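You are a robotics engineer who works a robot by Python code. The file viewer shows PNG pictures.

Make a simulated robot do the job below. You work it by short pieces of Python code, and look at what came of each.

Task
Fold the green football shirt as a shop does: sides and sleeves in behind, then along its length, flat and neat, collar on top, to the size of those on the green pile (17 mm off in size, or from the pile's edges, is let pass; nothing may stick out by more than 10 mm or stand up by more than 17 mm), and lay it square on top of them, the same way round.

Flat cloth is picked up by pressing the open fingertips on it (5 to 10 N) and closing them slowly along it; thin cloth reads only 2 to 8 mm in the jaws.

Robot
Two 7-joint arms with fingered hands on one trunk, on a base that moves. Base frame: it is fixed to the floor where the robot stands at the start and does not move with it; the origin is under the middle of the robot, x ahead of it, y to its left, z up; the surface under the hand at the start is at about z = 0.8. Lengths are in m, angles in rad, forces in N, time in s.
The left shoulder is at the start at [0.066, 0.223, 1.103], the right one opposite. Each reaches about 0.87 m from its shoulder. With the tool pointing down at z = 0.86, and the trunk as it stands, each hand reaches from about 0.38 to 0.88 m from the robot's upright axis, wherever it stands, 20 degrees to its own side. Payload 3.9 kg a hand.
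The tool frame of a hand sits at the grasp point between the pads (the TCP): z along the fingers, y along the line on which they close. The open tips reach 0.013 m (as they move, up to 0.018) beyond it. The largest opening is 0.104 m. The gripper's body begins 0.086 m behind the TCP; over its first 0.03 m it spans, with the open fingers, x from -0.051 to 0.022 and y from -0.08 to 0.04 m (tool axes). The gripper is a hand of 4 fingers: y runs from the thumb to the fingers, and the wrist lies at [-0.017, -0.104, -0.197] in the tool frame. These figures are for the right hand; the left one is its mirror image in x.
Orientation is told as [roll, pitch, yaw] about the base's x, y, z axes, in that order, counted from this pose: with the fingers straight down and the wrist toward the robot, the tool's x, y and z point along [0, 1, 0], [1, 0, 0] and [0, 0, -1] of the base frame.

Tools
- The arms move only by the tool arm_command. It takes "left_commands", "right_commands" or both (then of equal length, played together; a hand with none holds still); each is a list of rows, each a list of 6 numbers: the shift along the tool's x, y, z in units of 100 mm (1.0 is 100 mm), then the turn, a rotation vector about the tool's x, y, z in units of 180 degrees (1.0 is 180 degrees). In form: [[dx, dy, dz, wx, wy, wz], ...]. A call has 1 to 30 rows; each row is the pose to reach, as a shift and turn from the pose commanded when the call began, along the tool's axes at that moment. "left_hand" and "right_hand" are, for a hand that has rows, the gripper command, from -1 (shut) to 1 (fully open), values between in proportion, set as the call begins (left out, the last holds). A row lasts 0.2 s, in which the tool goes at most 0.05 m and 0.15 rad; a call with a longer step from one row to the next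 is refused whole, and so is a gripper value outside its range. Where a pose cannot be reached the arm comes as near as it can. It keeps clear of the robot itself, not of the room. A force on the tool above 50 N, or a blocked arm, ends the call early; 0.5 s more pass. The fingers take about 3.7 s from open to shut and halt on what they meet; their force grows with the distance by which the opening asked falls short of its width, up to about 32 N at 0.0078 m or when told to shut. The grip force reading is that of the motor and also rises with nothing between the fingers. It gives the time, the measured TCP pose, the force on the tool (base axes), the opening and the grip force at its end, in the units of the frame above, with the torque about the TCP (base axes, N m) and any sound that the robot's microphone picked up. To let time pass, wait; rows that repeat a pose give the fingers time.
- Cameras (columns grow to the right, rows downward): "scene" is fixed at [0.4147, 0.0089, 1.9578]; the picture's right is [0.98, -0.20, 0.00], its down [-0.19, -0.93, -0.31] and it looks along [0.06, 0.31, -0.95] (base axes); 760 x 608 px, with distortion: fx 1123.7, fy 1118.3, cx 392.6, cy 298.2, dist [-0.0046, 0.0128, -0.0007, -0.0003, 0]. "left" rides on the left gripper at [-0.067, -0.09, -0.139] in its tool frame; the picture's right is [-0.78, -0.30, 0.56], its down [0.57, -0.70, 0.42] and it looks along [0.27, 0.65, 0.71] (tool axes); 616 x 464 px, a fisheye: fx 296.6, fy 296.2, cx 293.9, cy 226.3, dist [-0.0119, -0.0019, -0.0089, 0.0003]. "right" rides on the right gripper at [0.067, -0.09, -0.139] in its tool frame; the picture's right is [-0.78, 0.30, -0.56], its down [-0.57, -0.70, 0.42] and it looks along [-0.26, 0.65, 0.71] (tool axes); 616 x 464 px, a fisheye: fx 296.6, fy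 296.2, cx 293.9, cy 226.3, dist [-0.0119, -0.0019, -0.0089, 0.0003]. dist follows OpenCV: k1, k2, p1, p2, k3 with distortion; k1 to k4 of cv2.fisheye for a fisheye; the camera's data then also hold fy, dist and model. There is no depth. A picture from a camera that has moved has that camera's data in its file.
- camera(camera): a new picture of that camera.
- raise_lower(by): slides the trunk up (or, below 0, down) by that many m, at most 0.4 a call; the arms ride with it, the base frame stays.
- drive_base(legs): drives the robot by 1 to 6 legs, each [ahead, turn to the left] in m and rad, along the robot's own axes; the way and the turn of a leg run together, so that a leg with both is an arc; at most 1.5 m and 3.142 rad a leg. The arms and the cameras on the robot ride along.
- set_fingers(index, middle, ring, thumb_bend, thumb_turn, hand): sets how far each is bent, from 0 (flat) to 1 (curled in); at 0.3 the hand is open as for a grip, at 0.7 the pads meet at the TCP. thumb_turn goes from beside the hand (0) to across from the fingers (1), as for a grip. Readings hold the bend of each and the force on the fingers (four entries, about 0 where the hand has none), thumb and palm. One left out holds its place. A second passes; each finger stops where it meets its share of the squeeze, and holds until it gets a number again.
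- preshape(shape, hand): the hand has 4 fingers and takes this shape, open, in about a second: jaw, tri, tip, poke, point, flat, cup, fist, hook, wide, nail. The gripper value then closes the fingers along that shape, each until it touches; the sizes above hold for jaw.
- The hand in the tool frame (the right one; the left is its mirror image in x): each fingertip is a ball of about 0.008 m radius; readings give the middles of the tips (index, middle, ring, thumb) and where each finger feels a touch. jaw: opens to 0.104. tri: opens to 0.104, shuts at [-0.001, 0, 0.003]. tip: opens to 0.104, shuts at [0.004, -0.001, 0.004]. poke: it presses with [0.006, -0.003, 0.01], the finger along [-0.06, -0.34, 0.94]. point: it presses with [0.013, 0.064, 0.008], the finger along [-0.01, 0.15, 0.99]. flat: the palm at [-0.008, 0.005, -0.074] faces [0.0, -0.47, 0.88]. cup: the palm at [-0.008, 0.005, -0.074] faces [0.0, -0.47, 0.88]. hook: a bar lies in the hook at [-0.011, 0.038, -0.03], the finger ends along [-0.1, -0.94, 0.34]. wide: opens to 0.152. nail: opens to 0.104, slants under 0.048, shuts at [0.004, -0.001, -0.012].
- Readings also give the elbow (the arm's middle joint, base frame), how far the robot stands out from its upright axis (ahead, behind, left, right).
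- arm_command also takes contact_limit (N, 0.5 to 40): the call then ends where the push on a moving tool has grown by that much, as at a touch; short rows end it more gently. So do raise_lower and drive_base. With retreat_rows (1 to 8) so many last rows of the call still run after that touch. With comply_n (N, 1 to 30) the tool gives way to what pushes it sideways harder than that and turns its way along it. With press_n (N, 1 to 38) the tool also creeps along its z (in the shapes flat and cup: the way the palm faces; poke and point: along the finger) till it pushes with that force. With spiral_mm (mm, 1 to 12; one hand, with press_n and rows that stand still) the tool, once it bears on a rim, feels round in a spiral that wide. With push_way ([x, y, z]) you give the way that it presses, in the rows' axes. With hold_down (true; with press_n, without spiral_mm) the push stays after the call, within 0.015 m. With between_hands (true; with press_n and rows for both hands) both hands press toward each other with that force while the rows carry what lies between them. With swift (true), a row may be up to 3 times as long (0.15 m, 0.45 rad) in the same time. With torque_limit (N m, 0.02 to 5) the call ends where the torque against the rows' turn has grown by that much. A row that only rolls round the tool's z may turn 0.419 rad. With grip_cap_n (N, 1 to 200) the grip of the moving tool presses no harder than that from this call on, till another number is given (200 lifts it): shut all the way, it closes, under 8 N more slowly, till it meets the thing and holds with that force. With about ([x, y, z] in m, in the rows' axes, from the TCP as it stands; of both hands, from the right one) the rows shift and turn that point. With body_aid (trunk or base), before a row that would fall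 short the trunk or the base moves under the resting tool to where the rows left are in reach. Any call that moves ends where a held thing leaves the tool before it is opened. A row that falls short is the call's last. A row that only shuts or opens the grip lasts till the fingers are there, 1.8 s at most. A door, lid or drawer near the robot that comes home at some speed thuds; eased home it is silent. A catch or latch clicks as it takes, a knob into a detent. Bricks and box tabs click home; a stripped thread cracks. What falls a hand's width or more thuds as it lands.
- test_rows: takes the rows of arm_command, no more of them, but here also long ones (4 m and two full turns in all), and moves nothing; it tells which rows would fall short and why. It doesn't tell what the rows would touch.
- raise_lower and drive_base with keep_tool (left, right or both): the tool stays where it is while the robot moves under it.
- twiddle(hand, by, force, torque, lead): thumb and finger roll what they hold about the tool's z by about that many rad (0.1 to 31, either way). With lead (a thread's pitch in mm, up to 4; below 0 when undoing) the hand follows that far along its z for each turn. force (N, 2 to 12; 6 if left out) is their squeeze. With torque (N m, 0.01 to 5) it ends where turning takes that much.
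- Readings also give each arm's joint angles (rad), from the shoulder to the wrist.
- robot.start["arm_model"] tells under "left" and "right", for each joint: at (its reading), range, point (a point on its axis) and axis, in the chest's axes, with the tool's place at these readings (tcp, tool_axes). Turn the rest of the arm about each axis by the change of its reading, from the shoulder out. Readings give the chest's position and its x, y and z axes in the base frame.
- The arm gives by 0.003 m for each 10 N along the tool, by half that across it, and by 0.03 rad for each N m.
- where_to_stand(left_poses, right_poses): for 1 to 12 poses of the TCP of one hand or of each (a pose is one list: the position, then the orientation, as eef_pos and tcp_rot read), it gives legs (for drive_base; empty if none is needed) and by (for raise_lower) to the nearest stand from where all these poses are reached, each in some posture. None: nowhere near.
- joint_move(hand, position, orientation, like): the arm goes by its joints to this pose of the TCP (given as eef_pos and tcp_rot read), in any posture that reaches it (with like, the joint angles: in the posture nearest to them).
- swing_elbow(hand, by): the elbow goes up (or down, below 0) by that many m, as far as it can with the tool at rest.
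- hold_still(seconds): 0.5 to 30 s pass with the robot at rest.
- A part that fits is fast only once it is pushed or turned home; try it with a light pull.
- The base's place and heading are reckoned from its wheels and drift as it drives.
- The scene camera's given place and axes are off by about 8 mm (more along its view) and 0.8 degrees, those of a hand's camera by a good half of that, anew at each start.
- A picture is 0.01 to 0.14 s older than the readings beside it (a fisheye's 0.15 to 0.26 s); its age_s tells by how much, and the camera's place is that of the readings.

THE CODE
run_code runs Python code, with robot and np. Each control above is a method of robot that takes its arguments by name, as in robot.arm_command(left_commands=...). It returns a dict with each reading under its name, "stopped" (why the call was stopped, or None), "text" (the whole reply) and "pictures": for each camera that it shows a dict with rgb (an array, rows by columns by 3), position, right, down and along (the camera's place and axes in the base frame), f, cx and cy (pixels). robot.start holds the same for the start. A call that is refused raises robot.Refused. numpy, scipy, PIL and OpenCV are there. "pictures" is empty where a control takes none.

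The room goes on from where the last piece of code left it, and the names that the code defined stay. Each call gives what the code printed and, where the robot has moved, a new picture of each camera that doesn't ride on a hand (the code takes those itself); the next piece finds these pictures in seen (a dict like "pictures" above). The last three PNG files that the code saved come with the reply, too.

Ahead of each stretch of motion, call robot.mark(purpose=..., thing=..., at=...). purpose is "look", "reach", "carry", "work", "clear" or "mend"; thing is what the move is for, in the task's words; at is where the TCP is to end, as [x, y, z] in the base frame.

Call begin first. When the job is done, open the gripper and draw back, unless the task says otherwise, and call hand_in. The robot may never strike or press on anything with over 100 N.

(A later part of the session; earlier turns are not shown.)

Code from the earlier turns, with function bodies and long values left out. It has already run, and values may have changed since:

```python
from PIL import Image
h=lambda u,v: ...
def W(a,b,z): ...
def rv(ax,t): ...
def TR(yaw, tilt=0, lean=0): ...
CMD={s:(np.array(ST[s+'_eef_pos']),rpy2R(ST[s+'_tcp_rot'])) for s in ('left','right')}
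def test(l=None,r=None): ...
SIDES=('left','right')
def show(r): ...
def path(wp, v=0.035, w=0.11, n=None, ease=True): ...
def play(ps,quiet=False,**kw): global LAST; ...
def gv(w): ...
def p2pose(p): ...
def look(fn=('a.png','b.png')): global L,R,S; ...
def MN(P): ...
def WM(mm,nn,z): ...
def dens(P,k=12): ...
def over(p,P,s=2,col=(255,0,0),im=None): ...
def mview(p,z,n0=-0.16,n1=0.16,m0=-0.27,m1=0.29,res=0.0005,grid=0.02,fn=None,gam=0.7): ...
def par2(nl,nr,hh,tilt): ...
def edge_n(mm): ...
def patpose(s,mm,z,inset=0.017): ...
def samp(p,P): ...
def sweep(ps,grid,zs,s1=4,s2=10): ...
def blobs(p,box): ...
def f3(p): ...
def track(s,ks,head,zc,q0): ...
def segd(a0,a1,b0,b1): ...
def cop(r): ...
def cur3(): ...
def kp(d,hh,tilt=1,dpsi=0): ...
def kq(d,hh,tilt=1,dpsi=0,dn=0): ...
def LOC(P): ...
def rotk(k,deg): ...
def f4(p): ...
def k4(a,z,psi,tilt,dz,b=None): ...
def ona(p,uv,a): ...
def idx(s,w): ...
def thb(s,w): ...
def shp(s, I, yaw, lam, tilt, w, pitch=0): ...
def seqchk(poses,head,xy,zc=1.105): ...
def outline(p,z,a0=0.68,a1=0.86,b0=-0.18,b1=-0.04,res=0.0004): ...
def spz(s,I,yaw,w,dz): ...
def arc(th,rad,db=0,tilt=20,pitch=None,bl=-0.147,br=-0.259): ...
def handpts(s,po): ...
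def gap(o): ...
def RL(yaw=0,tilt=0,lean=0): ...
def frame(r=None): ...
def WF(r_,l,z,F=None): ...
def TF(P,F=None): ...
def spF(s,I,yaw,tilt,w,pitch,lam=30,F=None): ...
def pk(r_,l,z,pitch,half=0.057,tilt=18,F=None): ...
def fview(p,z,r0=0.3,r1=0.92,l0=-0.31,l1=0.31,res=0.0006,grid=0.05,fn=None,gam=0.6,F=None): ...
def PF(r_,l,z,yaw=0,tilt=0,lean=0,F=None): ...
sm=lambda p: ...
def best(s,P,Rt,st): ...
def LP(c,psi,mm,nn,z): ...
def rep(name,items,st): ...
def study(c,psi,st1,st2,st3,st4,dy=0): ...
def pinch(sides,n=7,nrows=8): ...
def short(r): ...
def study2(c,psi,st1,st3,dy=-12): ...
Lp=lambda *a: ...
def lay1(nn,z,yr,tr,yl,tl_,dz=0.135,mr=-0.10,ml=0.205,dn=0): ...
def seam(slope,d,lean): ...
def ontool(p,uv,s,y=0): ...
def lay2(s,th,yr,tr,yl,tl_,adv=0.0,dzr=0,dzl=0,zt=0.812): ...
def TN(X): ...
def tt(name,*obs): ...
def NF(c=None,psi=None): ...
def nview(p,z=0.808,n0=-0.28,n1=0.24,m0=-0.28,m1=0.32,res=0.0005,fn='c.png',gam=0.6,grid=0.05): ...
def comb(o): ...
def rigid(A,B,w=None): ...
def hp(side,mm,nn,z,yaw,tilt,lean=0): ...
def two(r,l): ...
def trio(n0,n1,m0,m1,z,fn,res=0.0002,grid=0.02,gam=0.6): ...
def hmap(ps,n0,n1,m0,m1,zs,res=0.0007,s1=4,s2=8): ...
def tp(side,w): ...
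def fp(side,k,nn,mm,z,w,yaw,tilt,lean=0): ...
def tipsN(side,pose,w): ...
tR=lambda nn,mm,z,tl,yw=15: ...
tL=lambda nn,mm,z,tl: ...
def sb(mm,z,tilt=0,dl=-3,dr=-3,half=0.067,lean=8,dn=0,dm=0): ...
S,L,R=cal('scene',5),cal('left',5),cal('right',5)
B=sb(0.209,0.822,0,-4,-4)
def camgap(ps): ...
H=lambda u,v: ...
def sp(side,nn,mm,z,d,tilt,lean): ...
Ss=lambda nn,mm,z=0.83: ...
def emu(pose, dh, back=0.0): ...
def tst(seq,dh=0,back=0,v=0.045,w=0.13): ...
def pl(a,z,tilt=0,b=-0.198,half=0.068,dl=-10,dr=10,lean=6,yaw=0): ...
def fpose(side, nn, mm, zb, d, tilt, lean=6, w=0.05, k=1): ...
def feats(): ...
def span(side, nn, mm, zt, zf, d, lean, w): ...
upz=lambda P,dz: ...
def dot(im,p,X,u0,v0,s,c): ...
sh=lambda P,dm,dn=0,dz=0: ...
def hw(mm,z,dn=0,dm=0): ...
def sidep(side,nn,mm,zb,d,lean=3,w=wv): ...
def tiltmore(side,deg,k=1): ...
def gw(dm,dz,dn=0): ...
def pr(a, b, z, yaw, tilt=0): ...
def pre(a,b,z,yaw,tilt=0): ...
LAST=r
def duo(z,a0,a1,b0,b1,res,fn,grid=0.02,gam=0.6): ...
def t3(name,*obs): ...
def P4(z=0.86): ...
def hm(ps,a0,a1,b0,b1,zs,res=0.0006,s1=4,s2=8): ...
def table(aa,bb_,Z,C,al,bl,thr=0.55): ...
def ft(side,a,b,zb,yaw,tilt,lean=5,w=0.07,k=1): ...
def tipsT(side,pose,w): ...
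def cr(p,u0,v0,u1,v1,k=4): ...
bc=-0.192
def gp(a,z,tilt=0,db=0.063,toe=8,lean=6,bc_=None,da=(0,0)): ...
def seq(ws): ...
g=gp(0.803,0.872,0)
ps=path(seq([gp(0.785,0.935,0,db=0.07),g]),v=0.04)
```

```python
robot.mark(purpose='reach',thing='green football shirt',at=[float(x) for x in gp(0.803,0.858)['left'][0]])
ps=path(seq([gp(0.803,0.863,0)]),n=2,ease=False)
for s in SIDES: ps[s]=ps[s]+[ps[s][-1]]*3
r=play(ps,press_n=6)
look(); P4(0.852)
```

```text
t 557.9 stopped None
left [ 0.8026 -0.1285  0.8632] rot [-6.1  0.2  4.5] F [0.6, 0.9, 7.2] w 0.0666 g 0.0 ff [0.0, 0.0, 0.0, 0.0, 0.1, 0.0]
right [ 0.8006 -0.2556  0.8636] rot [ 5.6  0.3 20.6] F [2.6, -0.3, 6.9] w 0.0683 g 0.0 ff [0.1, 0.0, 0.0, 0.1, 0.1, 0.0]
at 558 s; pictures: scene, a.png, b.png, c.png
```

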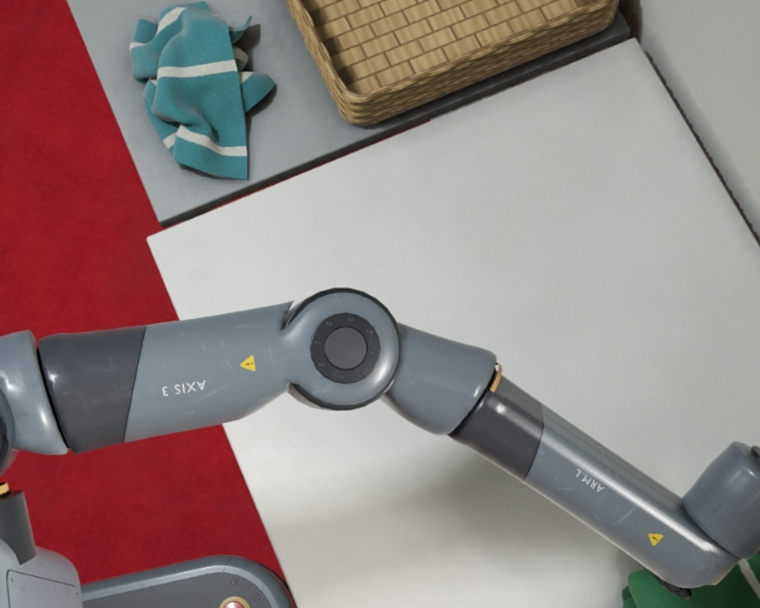

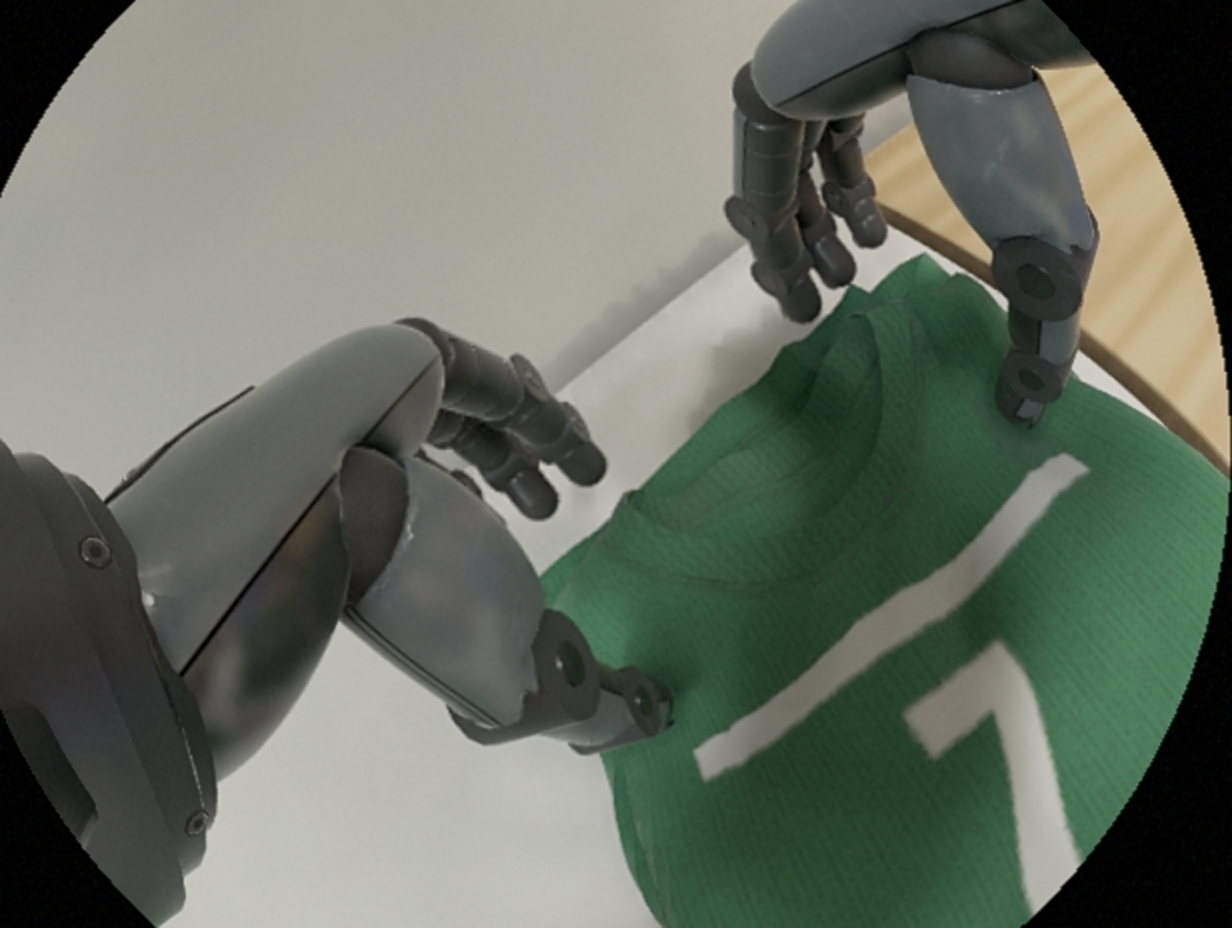

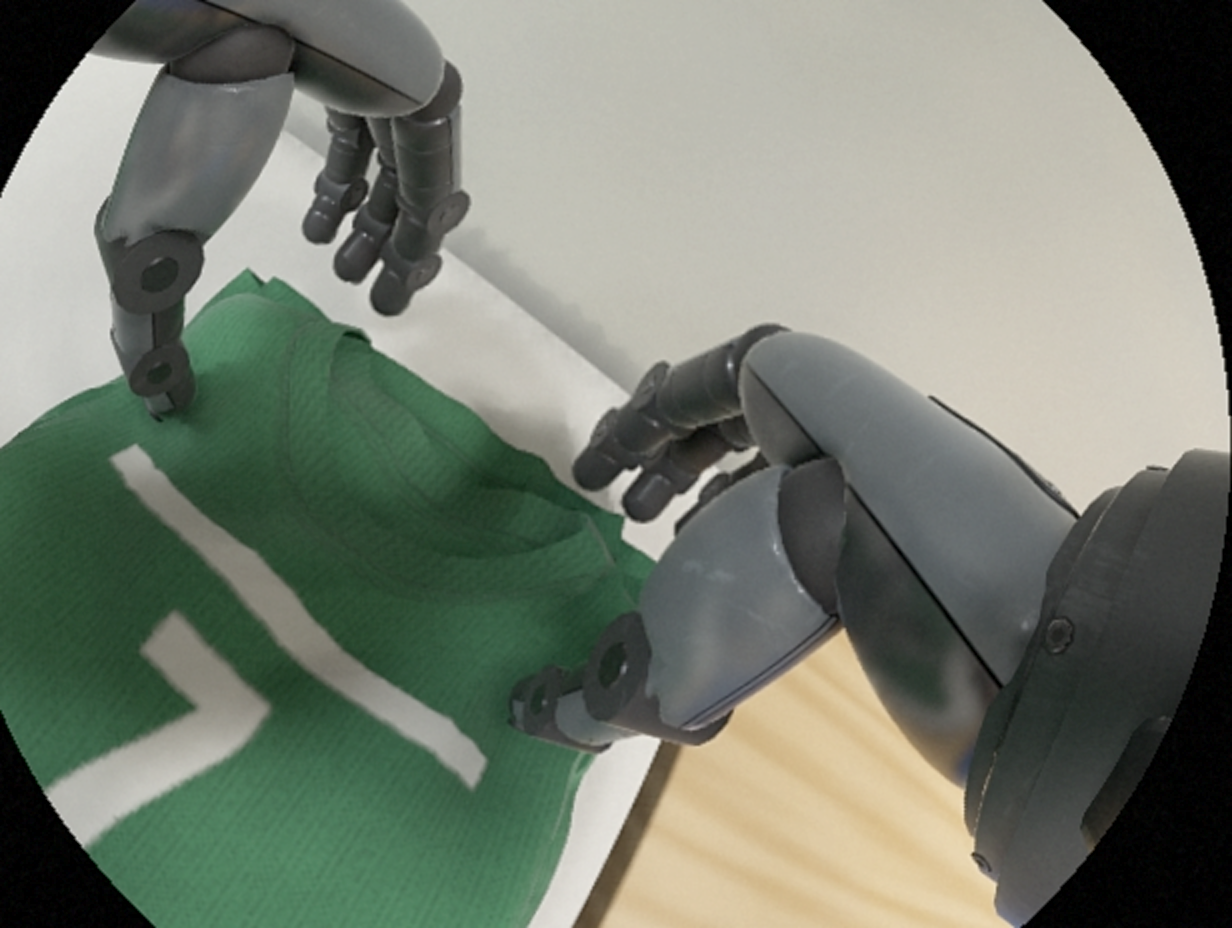

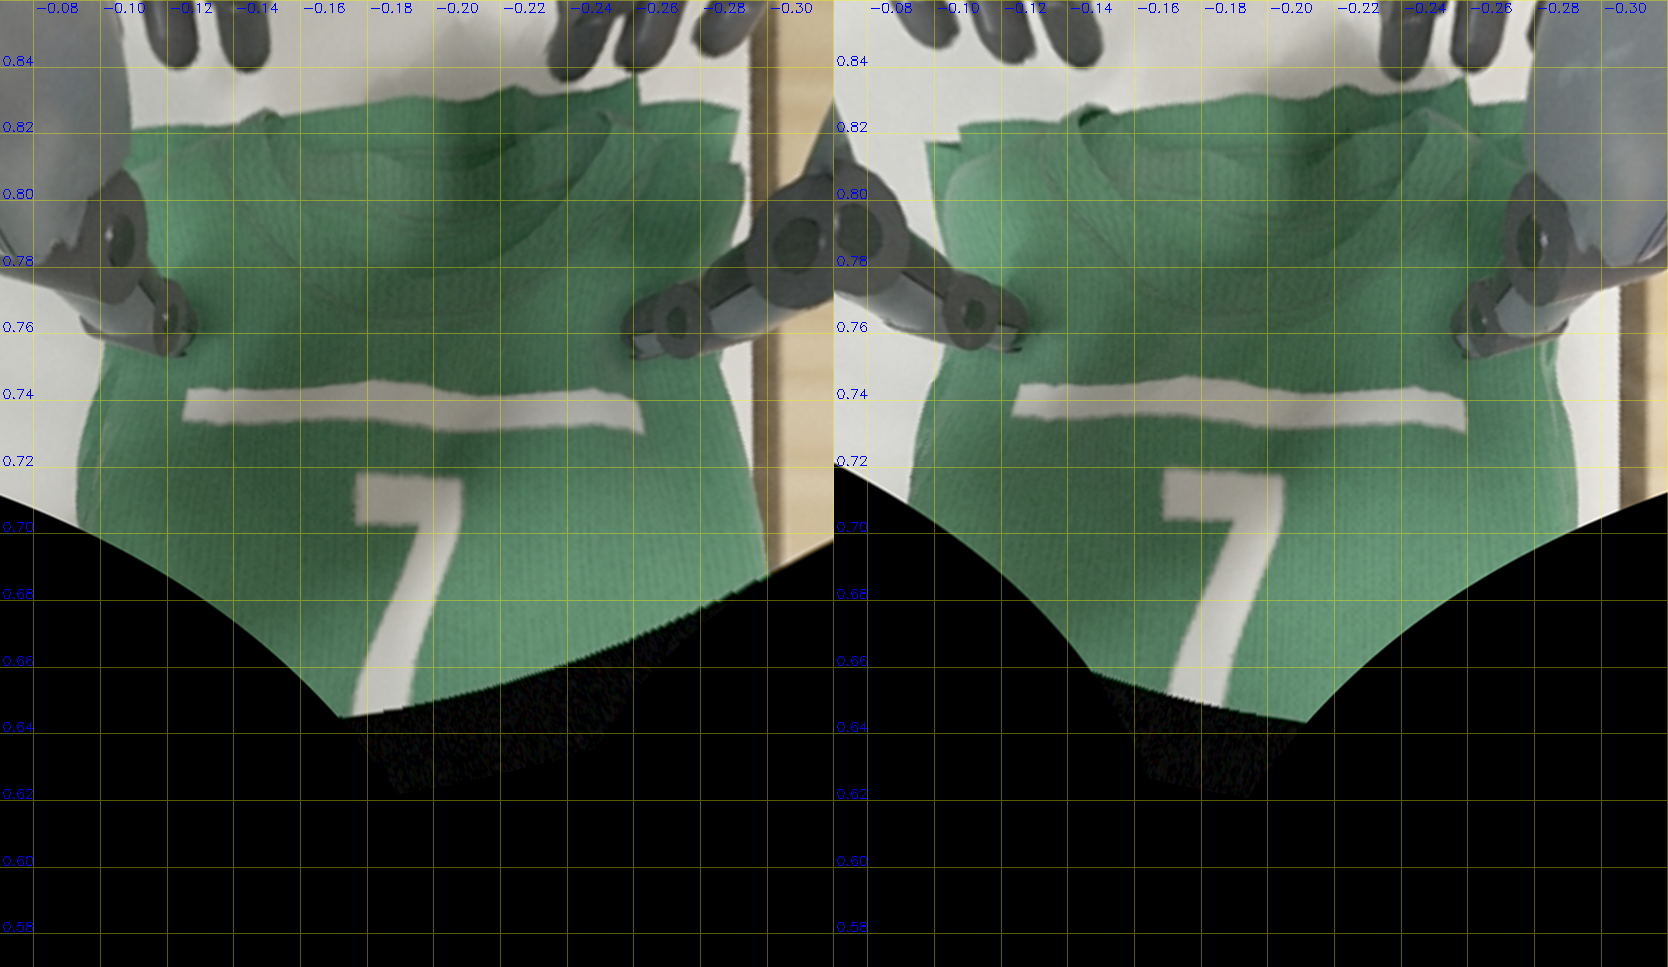

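```python
def tilt_about(side,deg,k=3,w=0.066):
    P,Rm=CMD[side]; c=P+Rm@tp(side,w)[k]
    Rt=rv(B,-np.radians(deg))
    return (c+Rt@(P-c),Rt@Rm)
q={s:tilt_about(s,-3) for s in SIDES}
for s in SIDES: print(tipsT(s,q[s],0.066))
ps={s:[q[s]]*10 for s in SIDES}
tt_=test(ps['left'],ps['right']); print(tt_.split('\n')[0]); print(camgap(ps)[0])
if tt_.startswith('every'):
    robot.mark(purpose='reach',thing='green football shirt',at=[float(x) for x in q['left'][0]])
    r=play(ps,press_n=6,left_hand=-1,right_hand=-1)
    look(); P4(0.86)
```

```text
[[ 0.841 -0.145  0.856]
 [ 0.844 -0.124  0.853]
 [ 0.848 -0.102  0.855]
 [ 0.762 -0.123  0.86 ]]
[[ 0.839 -0.24   0.857]
 [ 0.842 -0.26   0.853]
 [ 0.846 -0.283  0.855]
 [ 0.76  -0.261  0.861]]
every row is in reach
0.049
t 559.2 stopped None
left [ 0.8012 -0.1289  0.8614] rot [-6.5  3.1  4.6] F [-1.8, 0.2, 5.6] w 0.0547 g 0.1 ff [0.0, 0.0, 0.0, 0.0, 0.1, 0.0]
right [ 0.799  -0.2557  0.8632] rot [ 5.7  0.4 20.5] F [-2.2, -0.5, 5.8] w 0.0547 g 0.1 ff [0.0, 0.0, 0.0, 0.1, 0.1, 0.1]
at 561 s; pictures: scene, a.png, b.png, c.png
```

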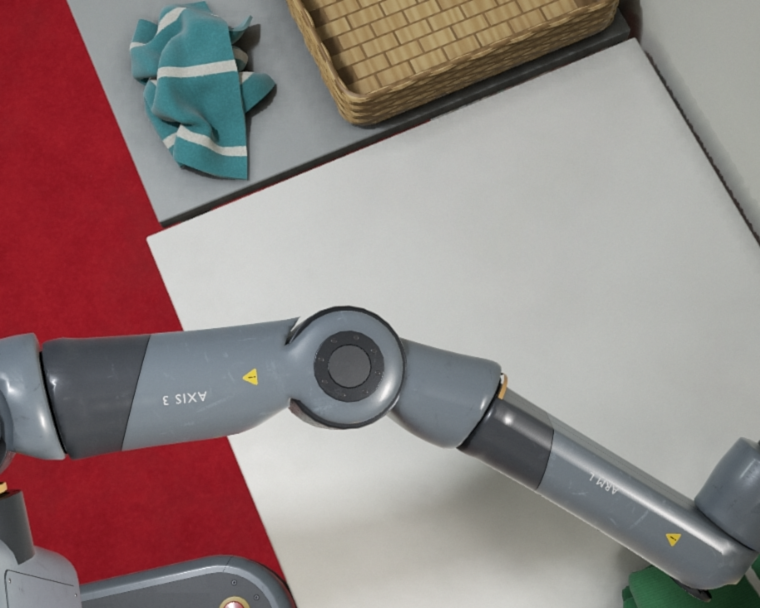

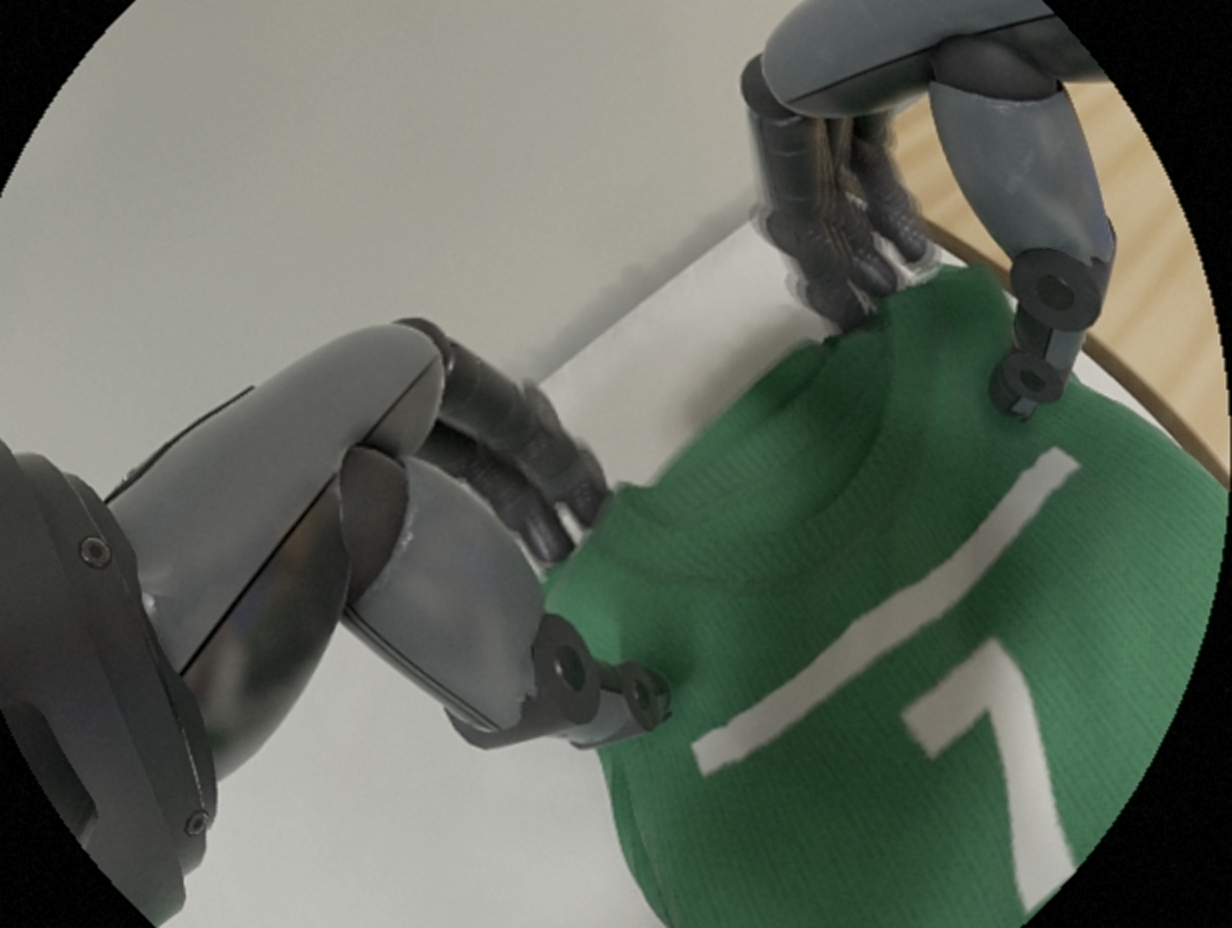

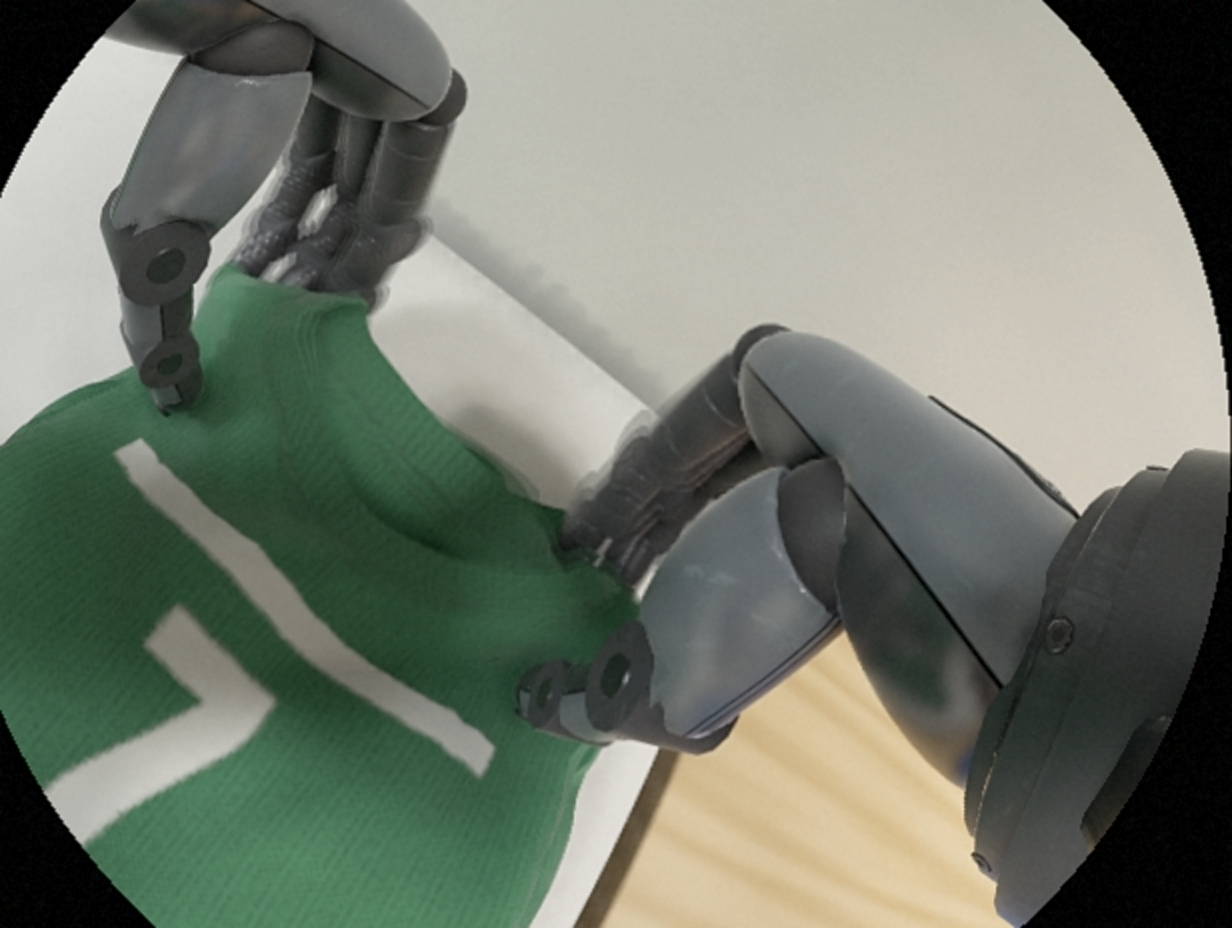

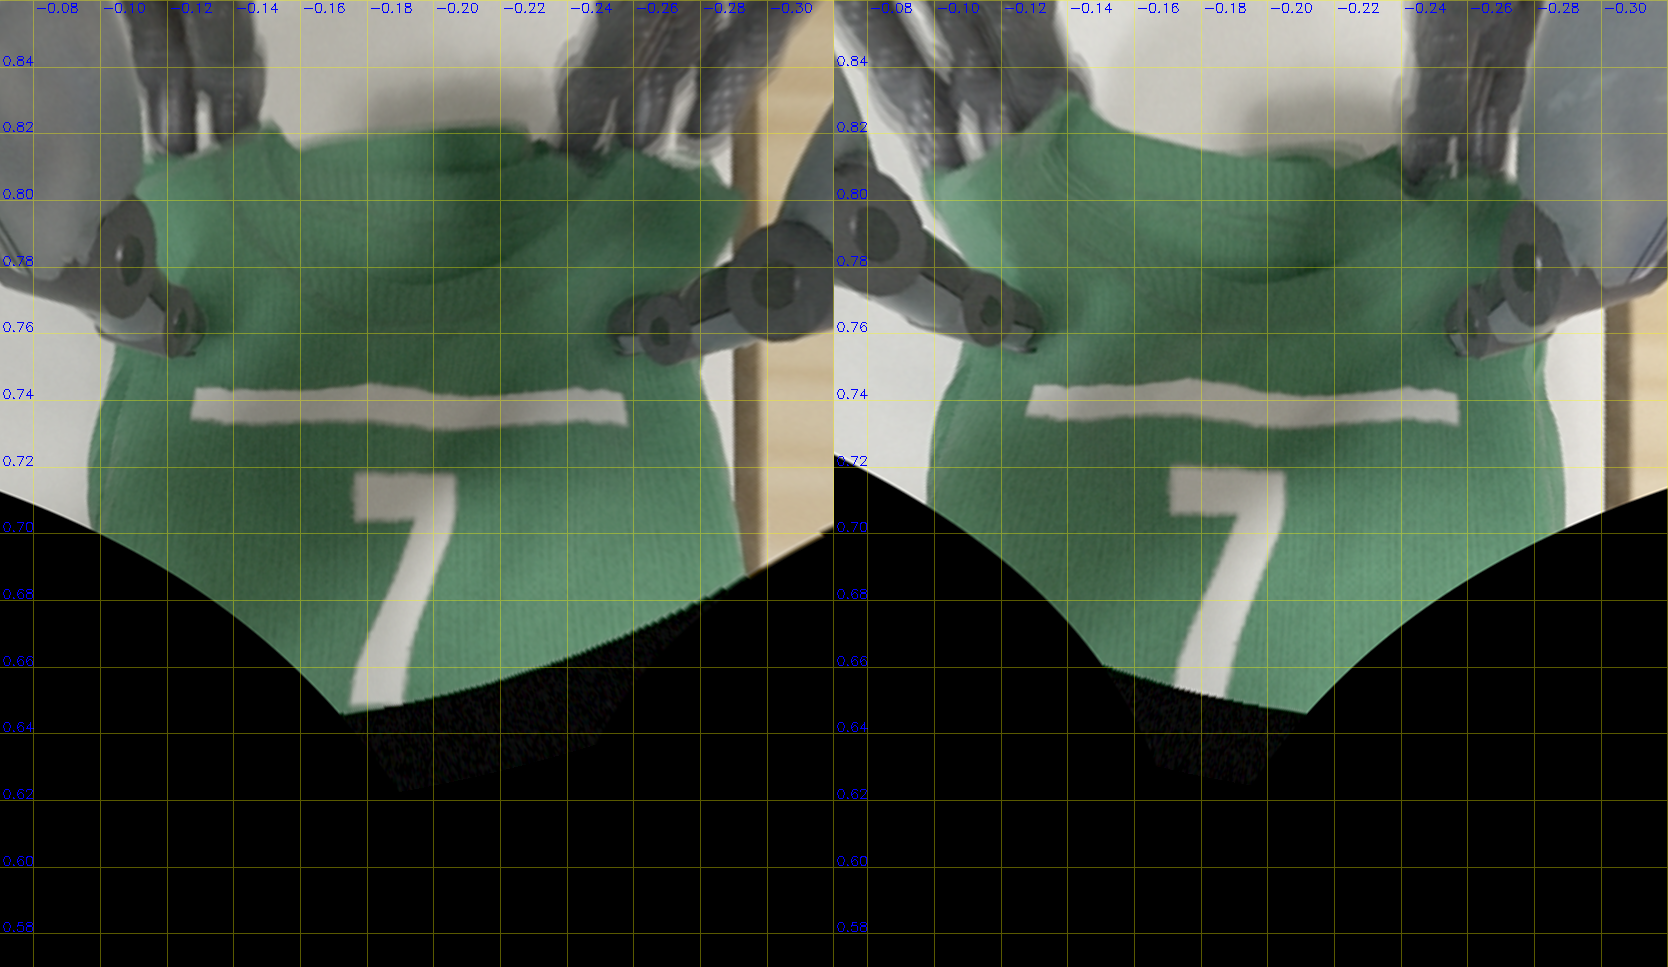

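```python
print([l for l in r['text'].split('\n') if not l.startswith(('left_','right_'))])
look(); P4(0.86)
print({k:v for k,v in L.items() if k!='rgb'})
```

```text
['t: 559.2', 'right hand out of reach, approached as far as the arm can: row 1 (row 1: the arm is stretched; short by 0.002 m and 0.052 rad)', "left joints allow a turn about the tool's z of: [0.524, -0.349]", "right joints allow a turn about the tool's z of: [0.0, 0.0]", 'trunk travel left (down, up): [-0.608, 0.332]', 'robot x, y, heading: [0.0317, 0.0098, 0.013]', 'stands out: [0.88, 0.24, 0.3, 0.3]', 'chest position: [0.0289, 0.0072, 1.1578]', 'chest axes: [[0.9998, 0.0178, 0.0023], [-0.0178, 0.9998, 0.0], [-0.0023, -0.0001, 1.0]]']
{'position': array([ 0.73497631, -0.00907726,  1.01429566]), 'right': array([-0.250585  , -0.85821792, -0.447902  ]), 'down': array([-0.76897947,  0.4574262 , -0.44637854]), 'along': array([ 0.58803565,  0.23270868, -0.77461665]), 'f': 296.6, 'cx': 293.9, 'cy': 226.3, 'fy': 296.2, 'dist': array([-0.0119, -0.0019, -0.0089,  0.0003]), 'model': 'fisheye', 'age_s': 0.166}
at 563 s; pictures: a.png, b.png, c.png
```

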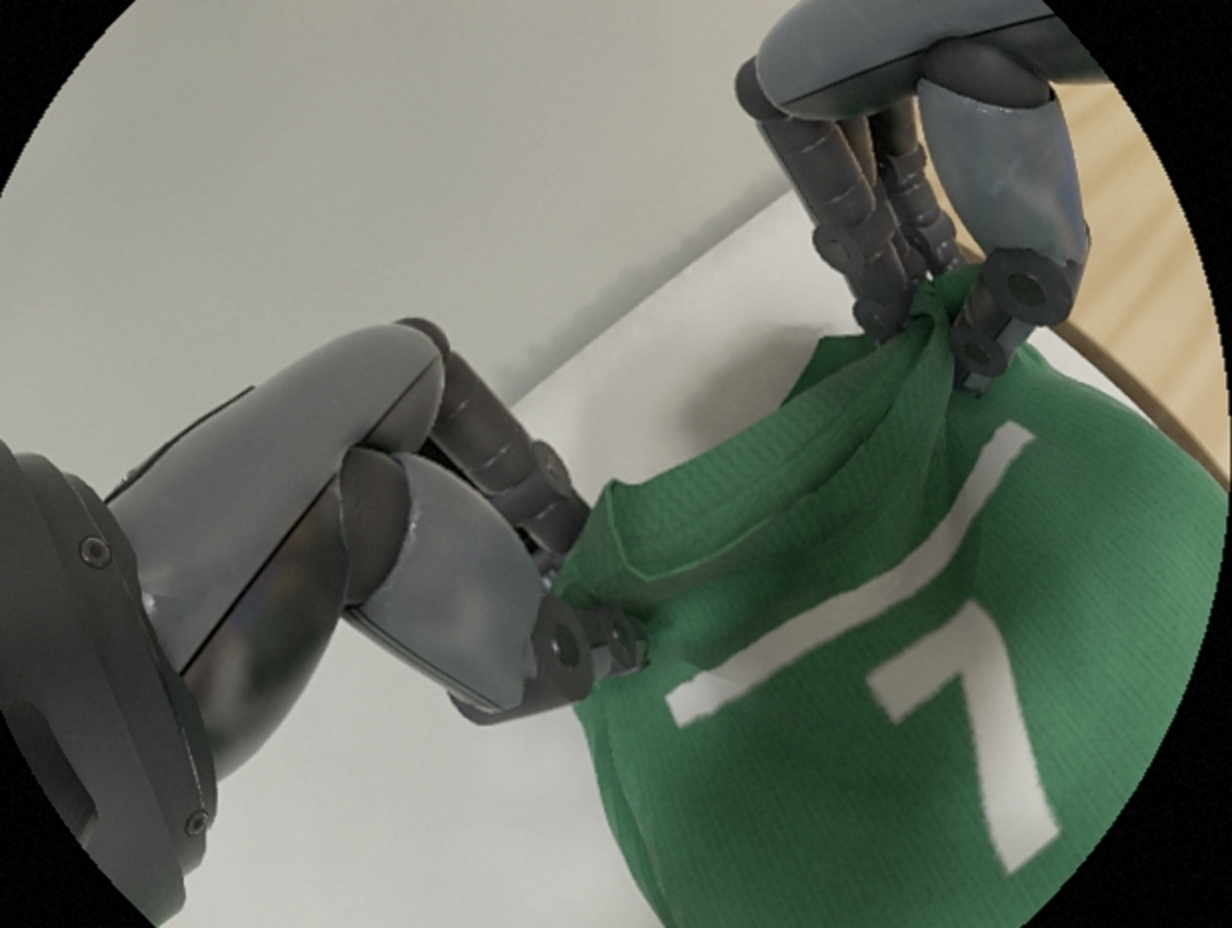

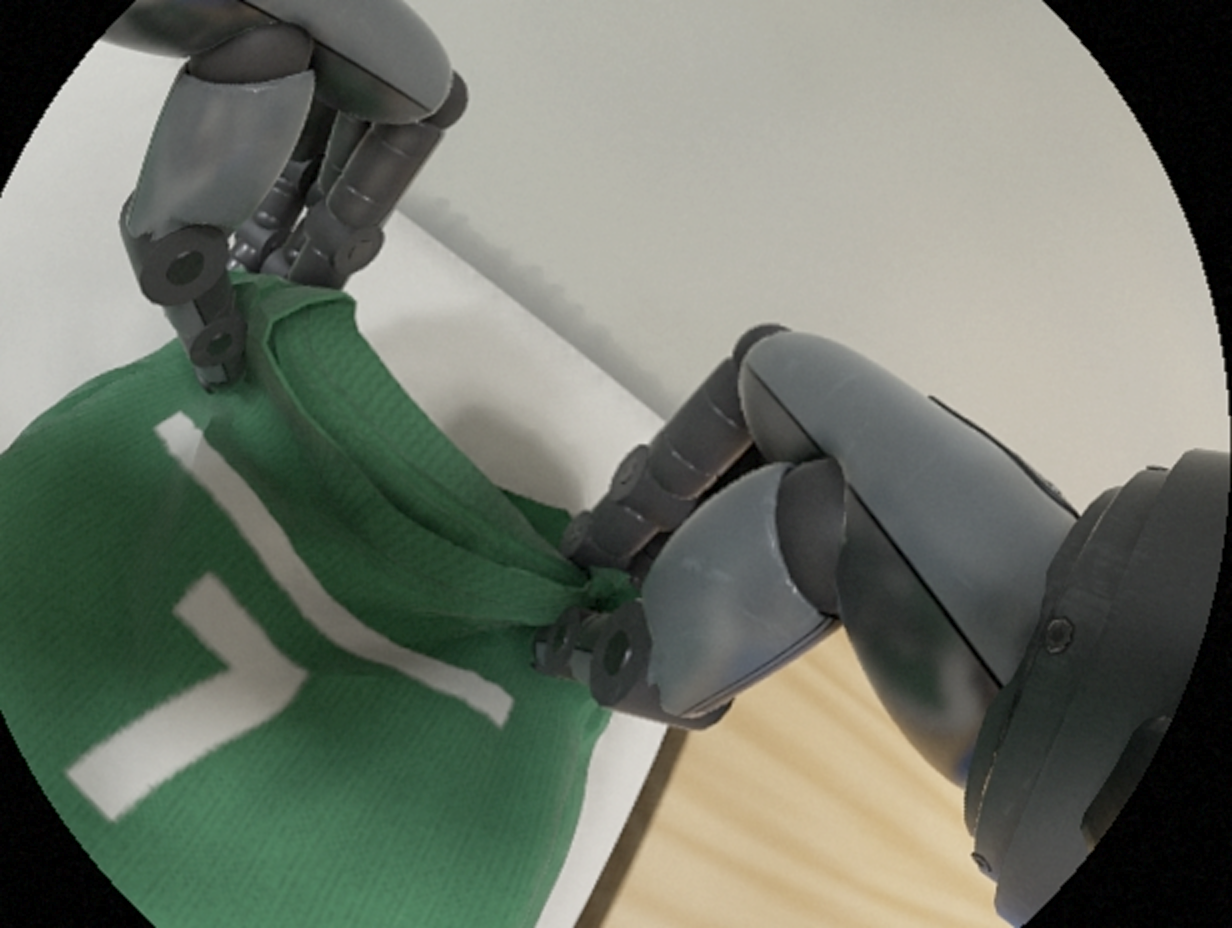

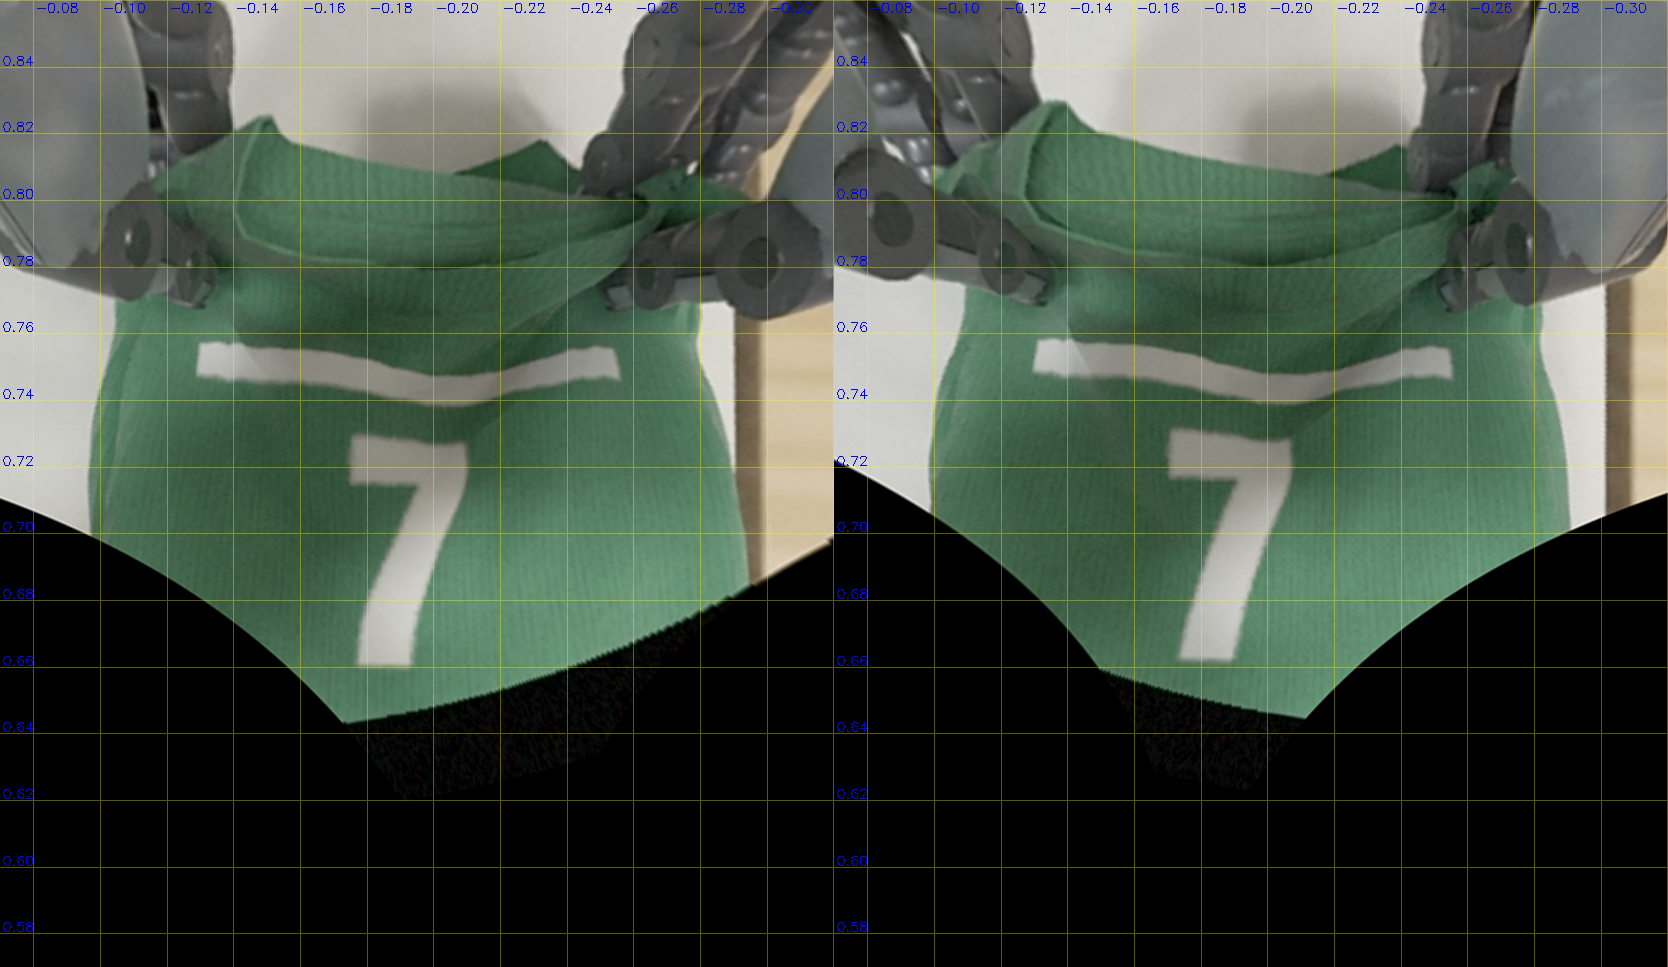

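```python
rr=robot.camera(camera='left')
print(rr['text'][:1500])
Image.fromarray(cr(L,370,110,560,240,7)).save('a.png')
Image.fromarray(cr(R,60,100,250,230,7)).save('b.png')
Image.fromarray(cr(R,220,220,380,380,7)).save('c.png')
```

```text
taken
at 563 s; pictures: a.png, b.png, c.png
```

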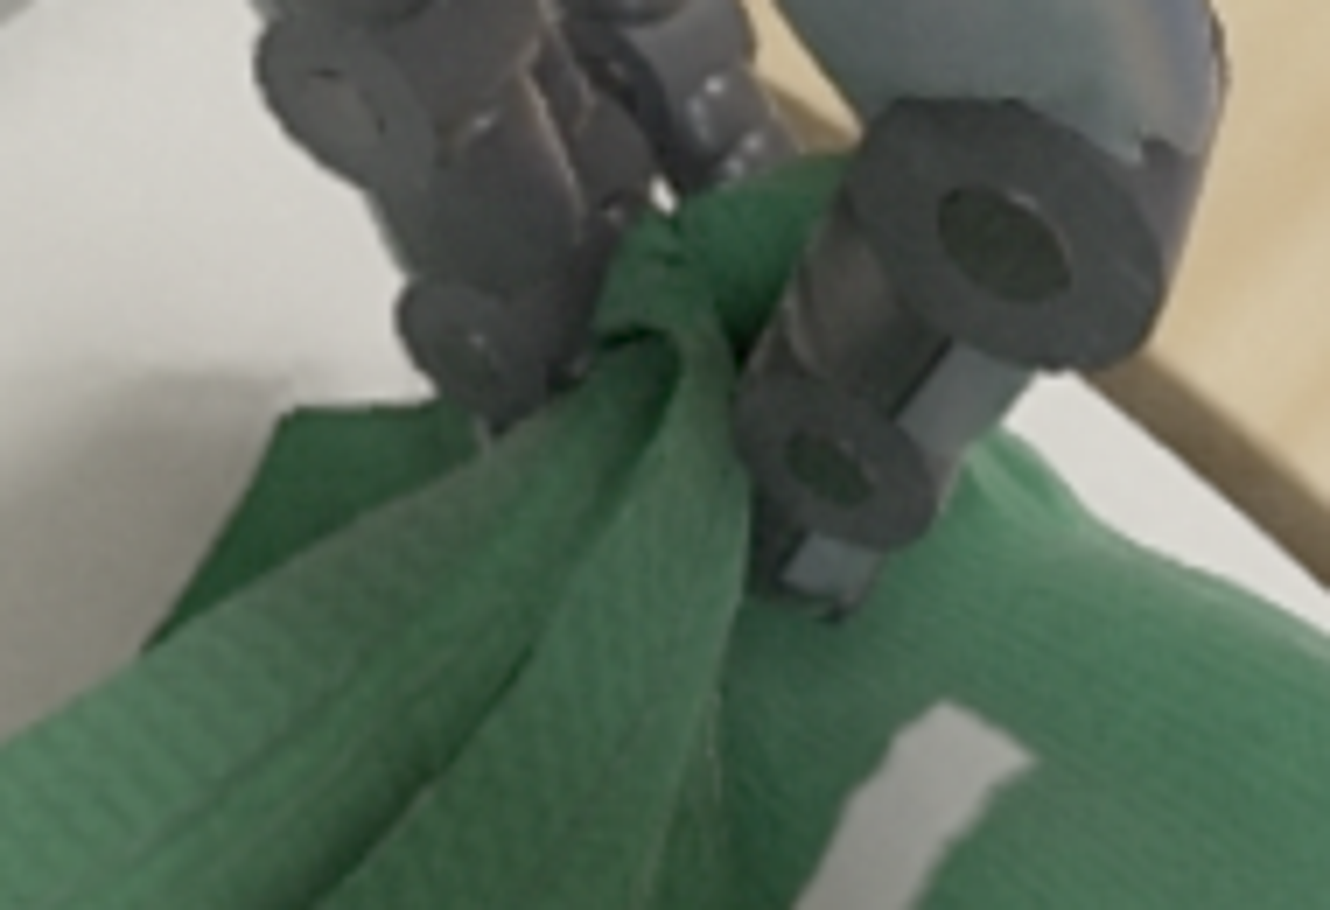

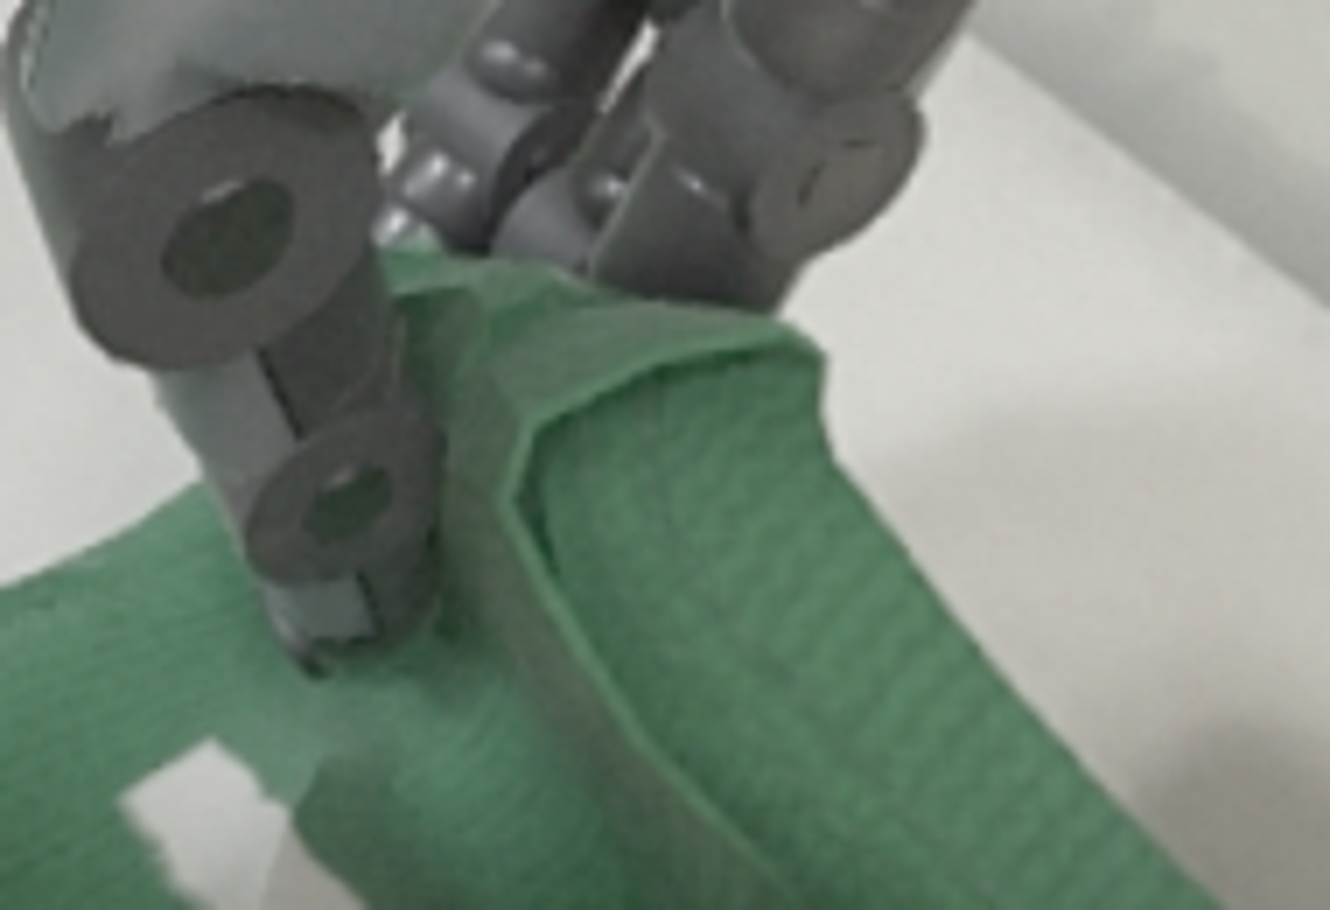

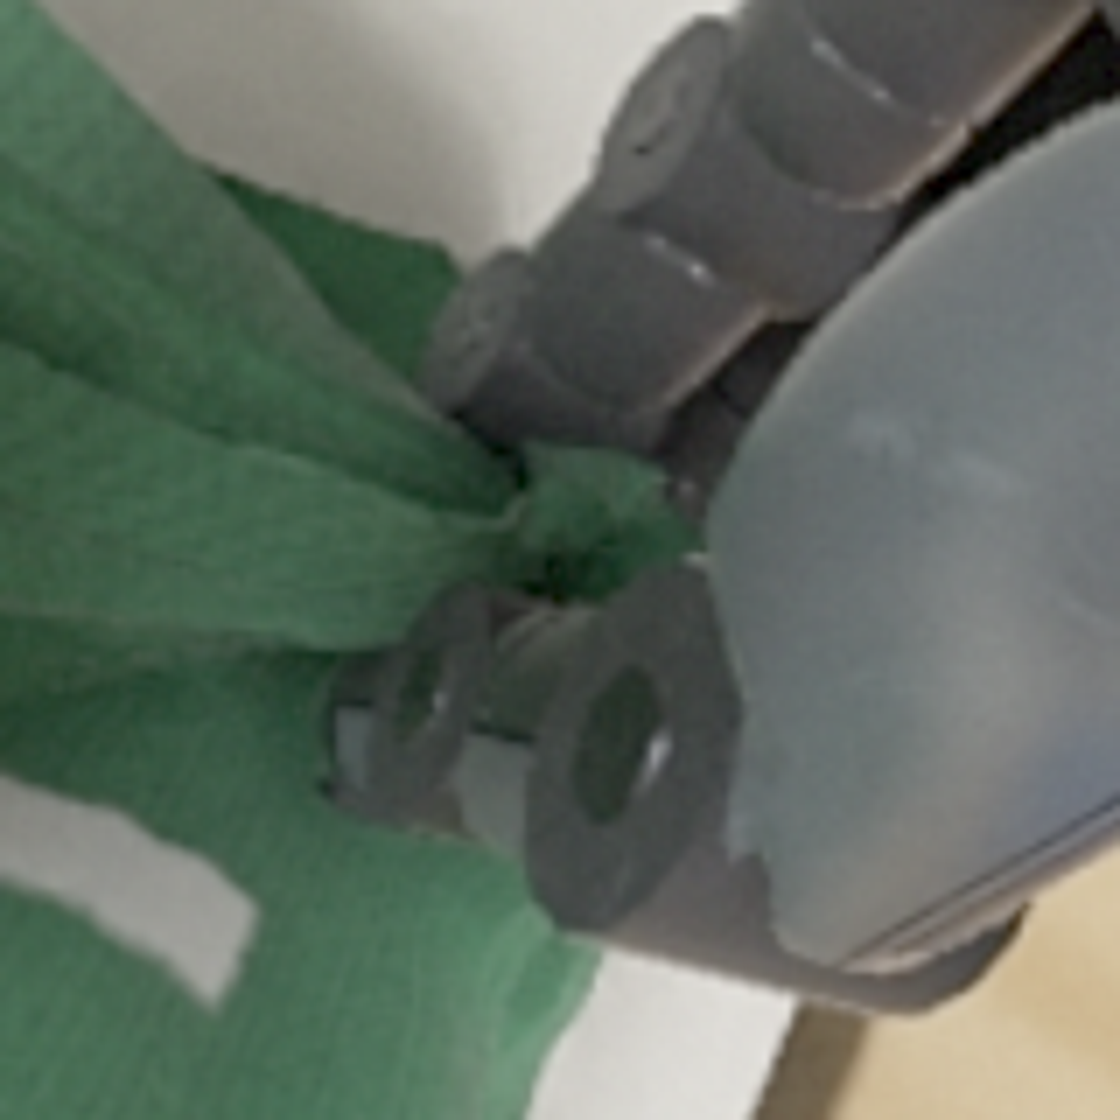

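```python
t3('corner',(L,(370+283/7,110+413/7)),(R,(220+445/7,220+245/7)))
r=robot.hold_still(seconds=0.5); LAST=r; show(r)
for s in SIDES: print(r[s+'_fingertips'], r[s+'_bend'])
```

```text
corner [ 0.8365 -0.2438  0.8325] [0.0004 0.0004]
t 563.1 stopped None
left [ 0.8007 -0.1296  0.8623] rot [-6.6  3.   4.6] F [-3.7, -0.7, 6.8] w 0.0 g 31.7 ff [0.1, 0.0, 0.0, 0.0, 0.0, 0.1]
right [ 0.7991 -0.2552  0.8641] rot [ 5.7  0.3 20.6] F [-2.2, -0.6, 5.8] w 0.0 g 32.3 ff [0.0, 0.0, 0.0, 0.0, 0.1, 0.0]
[[-0.0062, -0.003, 0.0021], [0.011, -0.002, 0.0027], [0.0296, 0.0002, 0.0002], [-0.0007, -0.0232, 0.0029]] [0.72, 0.72, 0.72, 0.6, 1.0]
[[0.0069, -0.0005, 0.0032], [-0.0108, -0.0008, 0.0033], [-0.0285, 0.0, 0.0007], [0.0005, -0.0215, 0.0027]] [0.71, 0.72, 0.72, 0.6, 1.0]
at 563 s; pictures: scene
```

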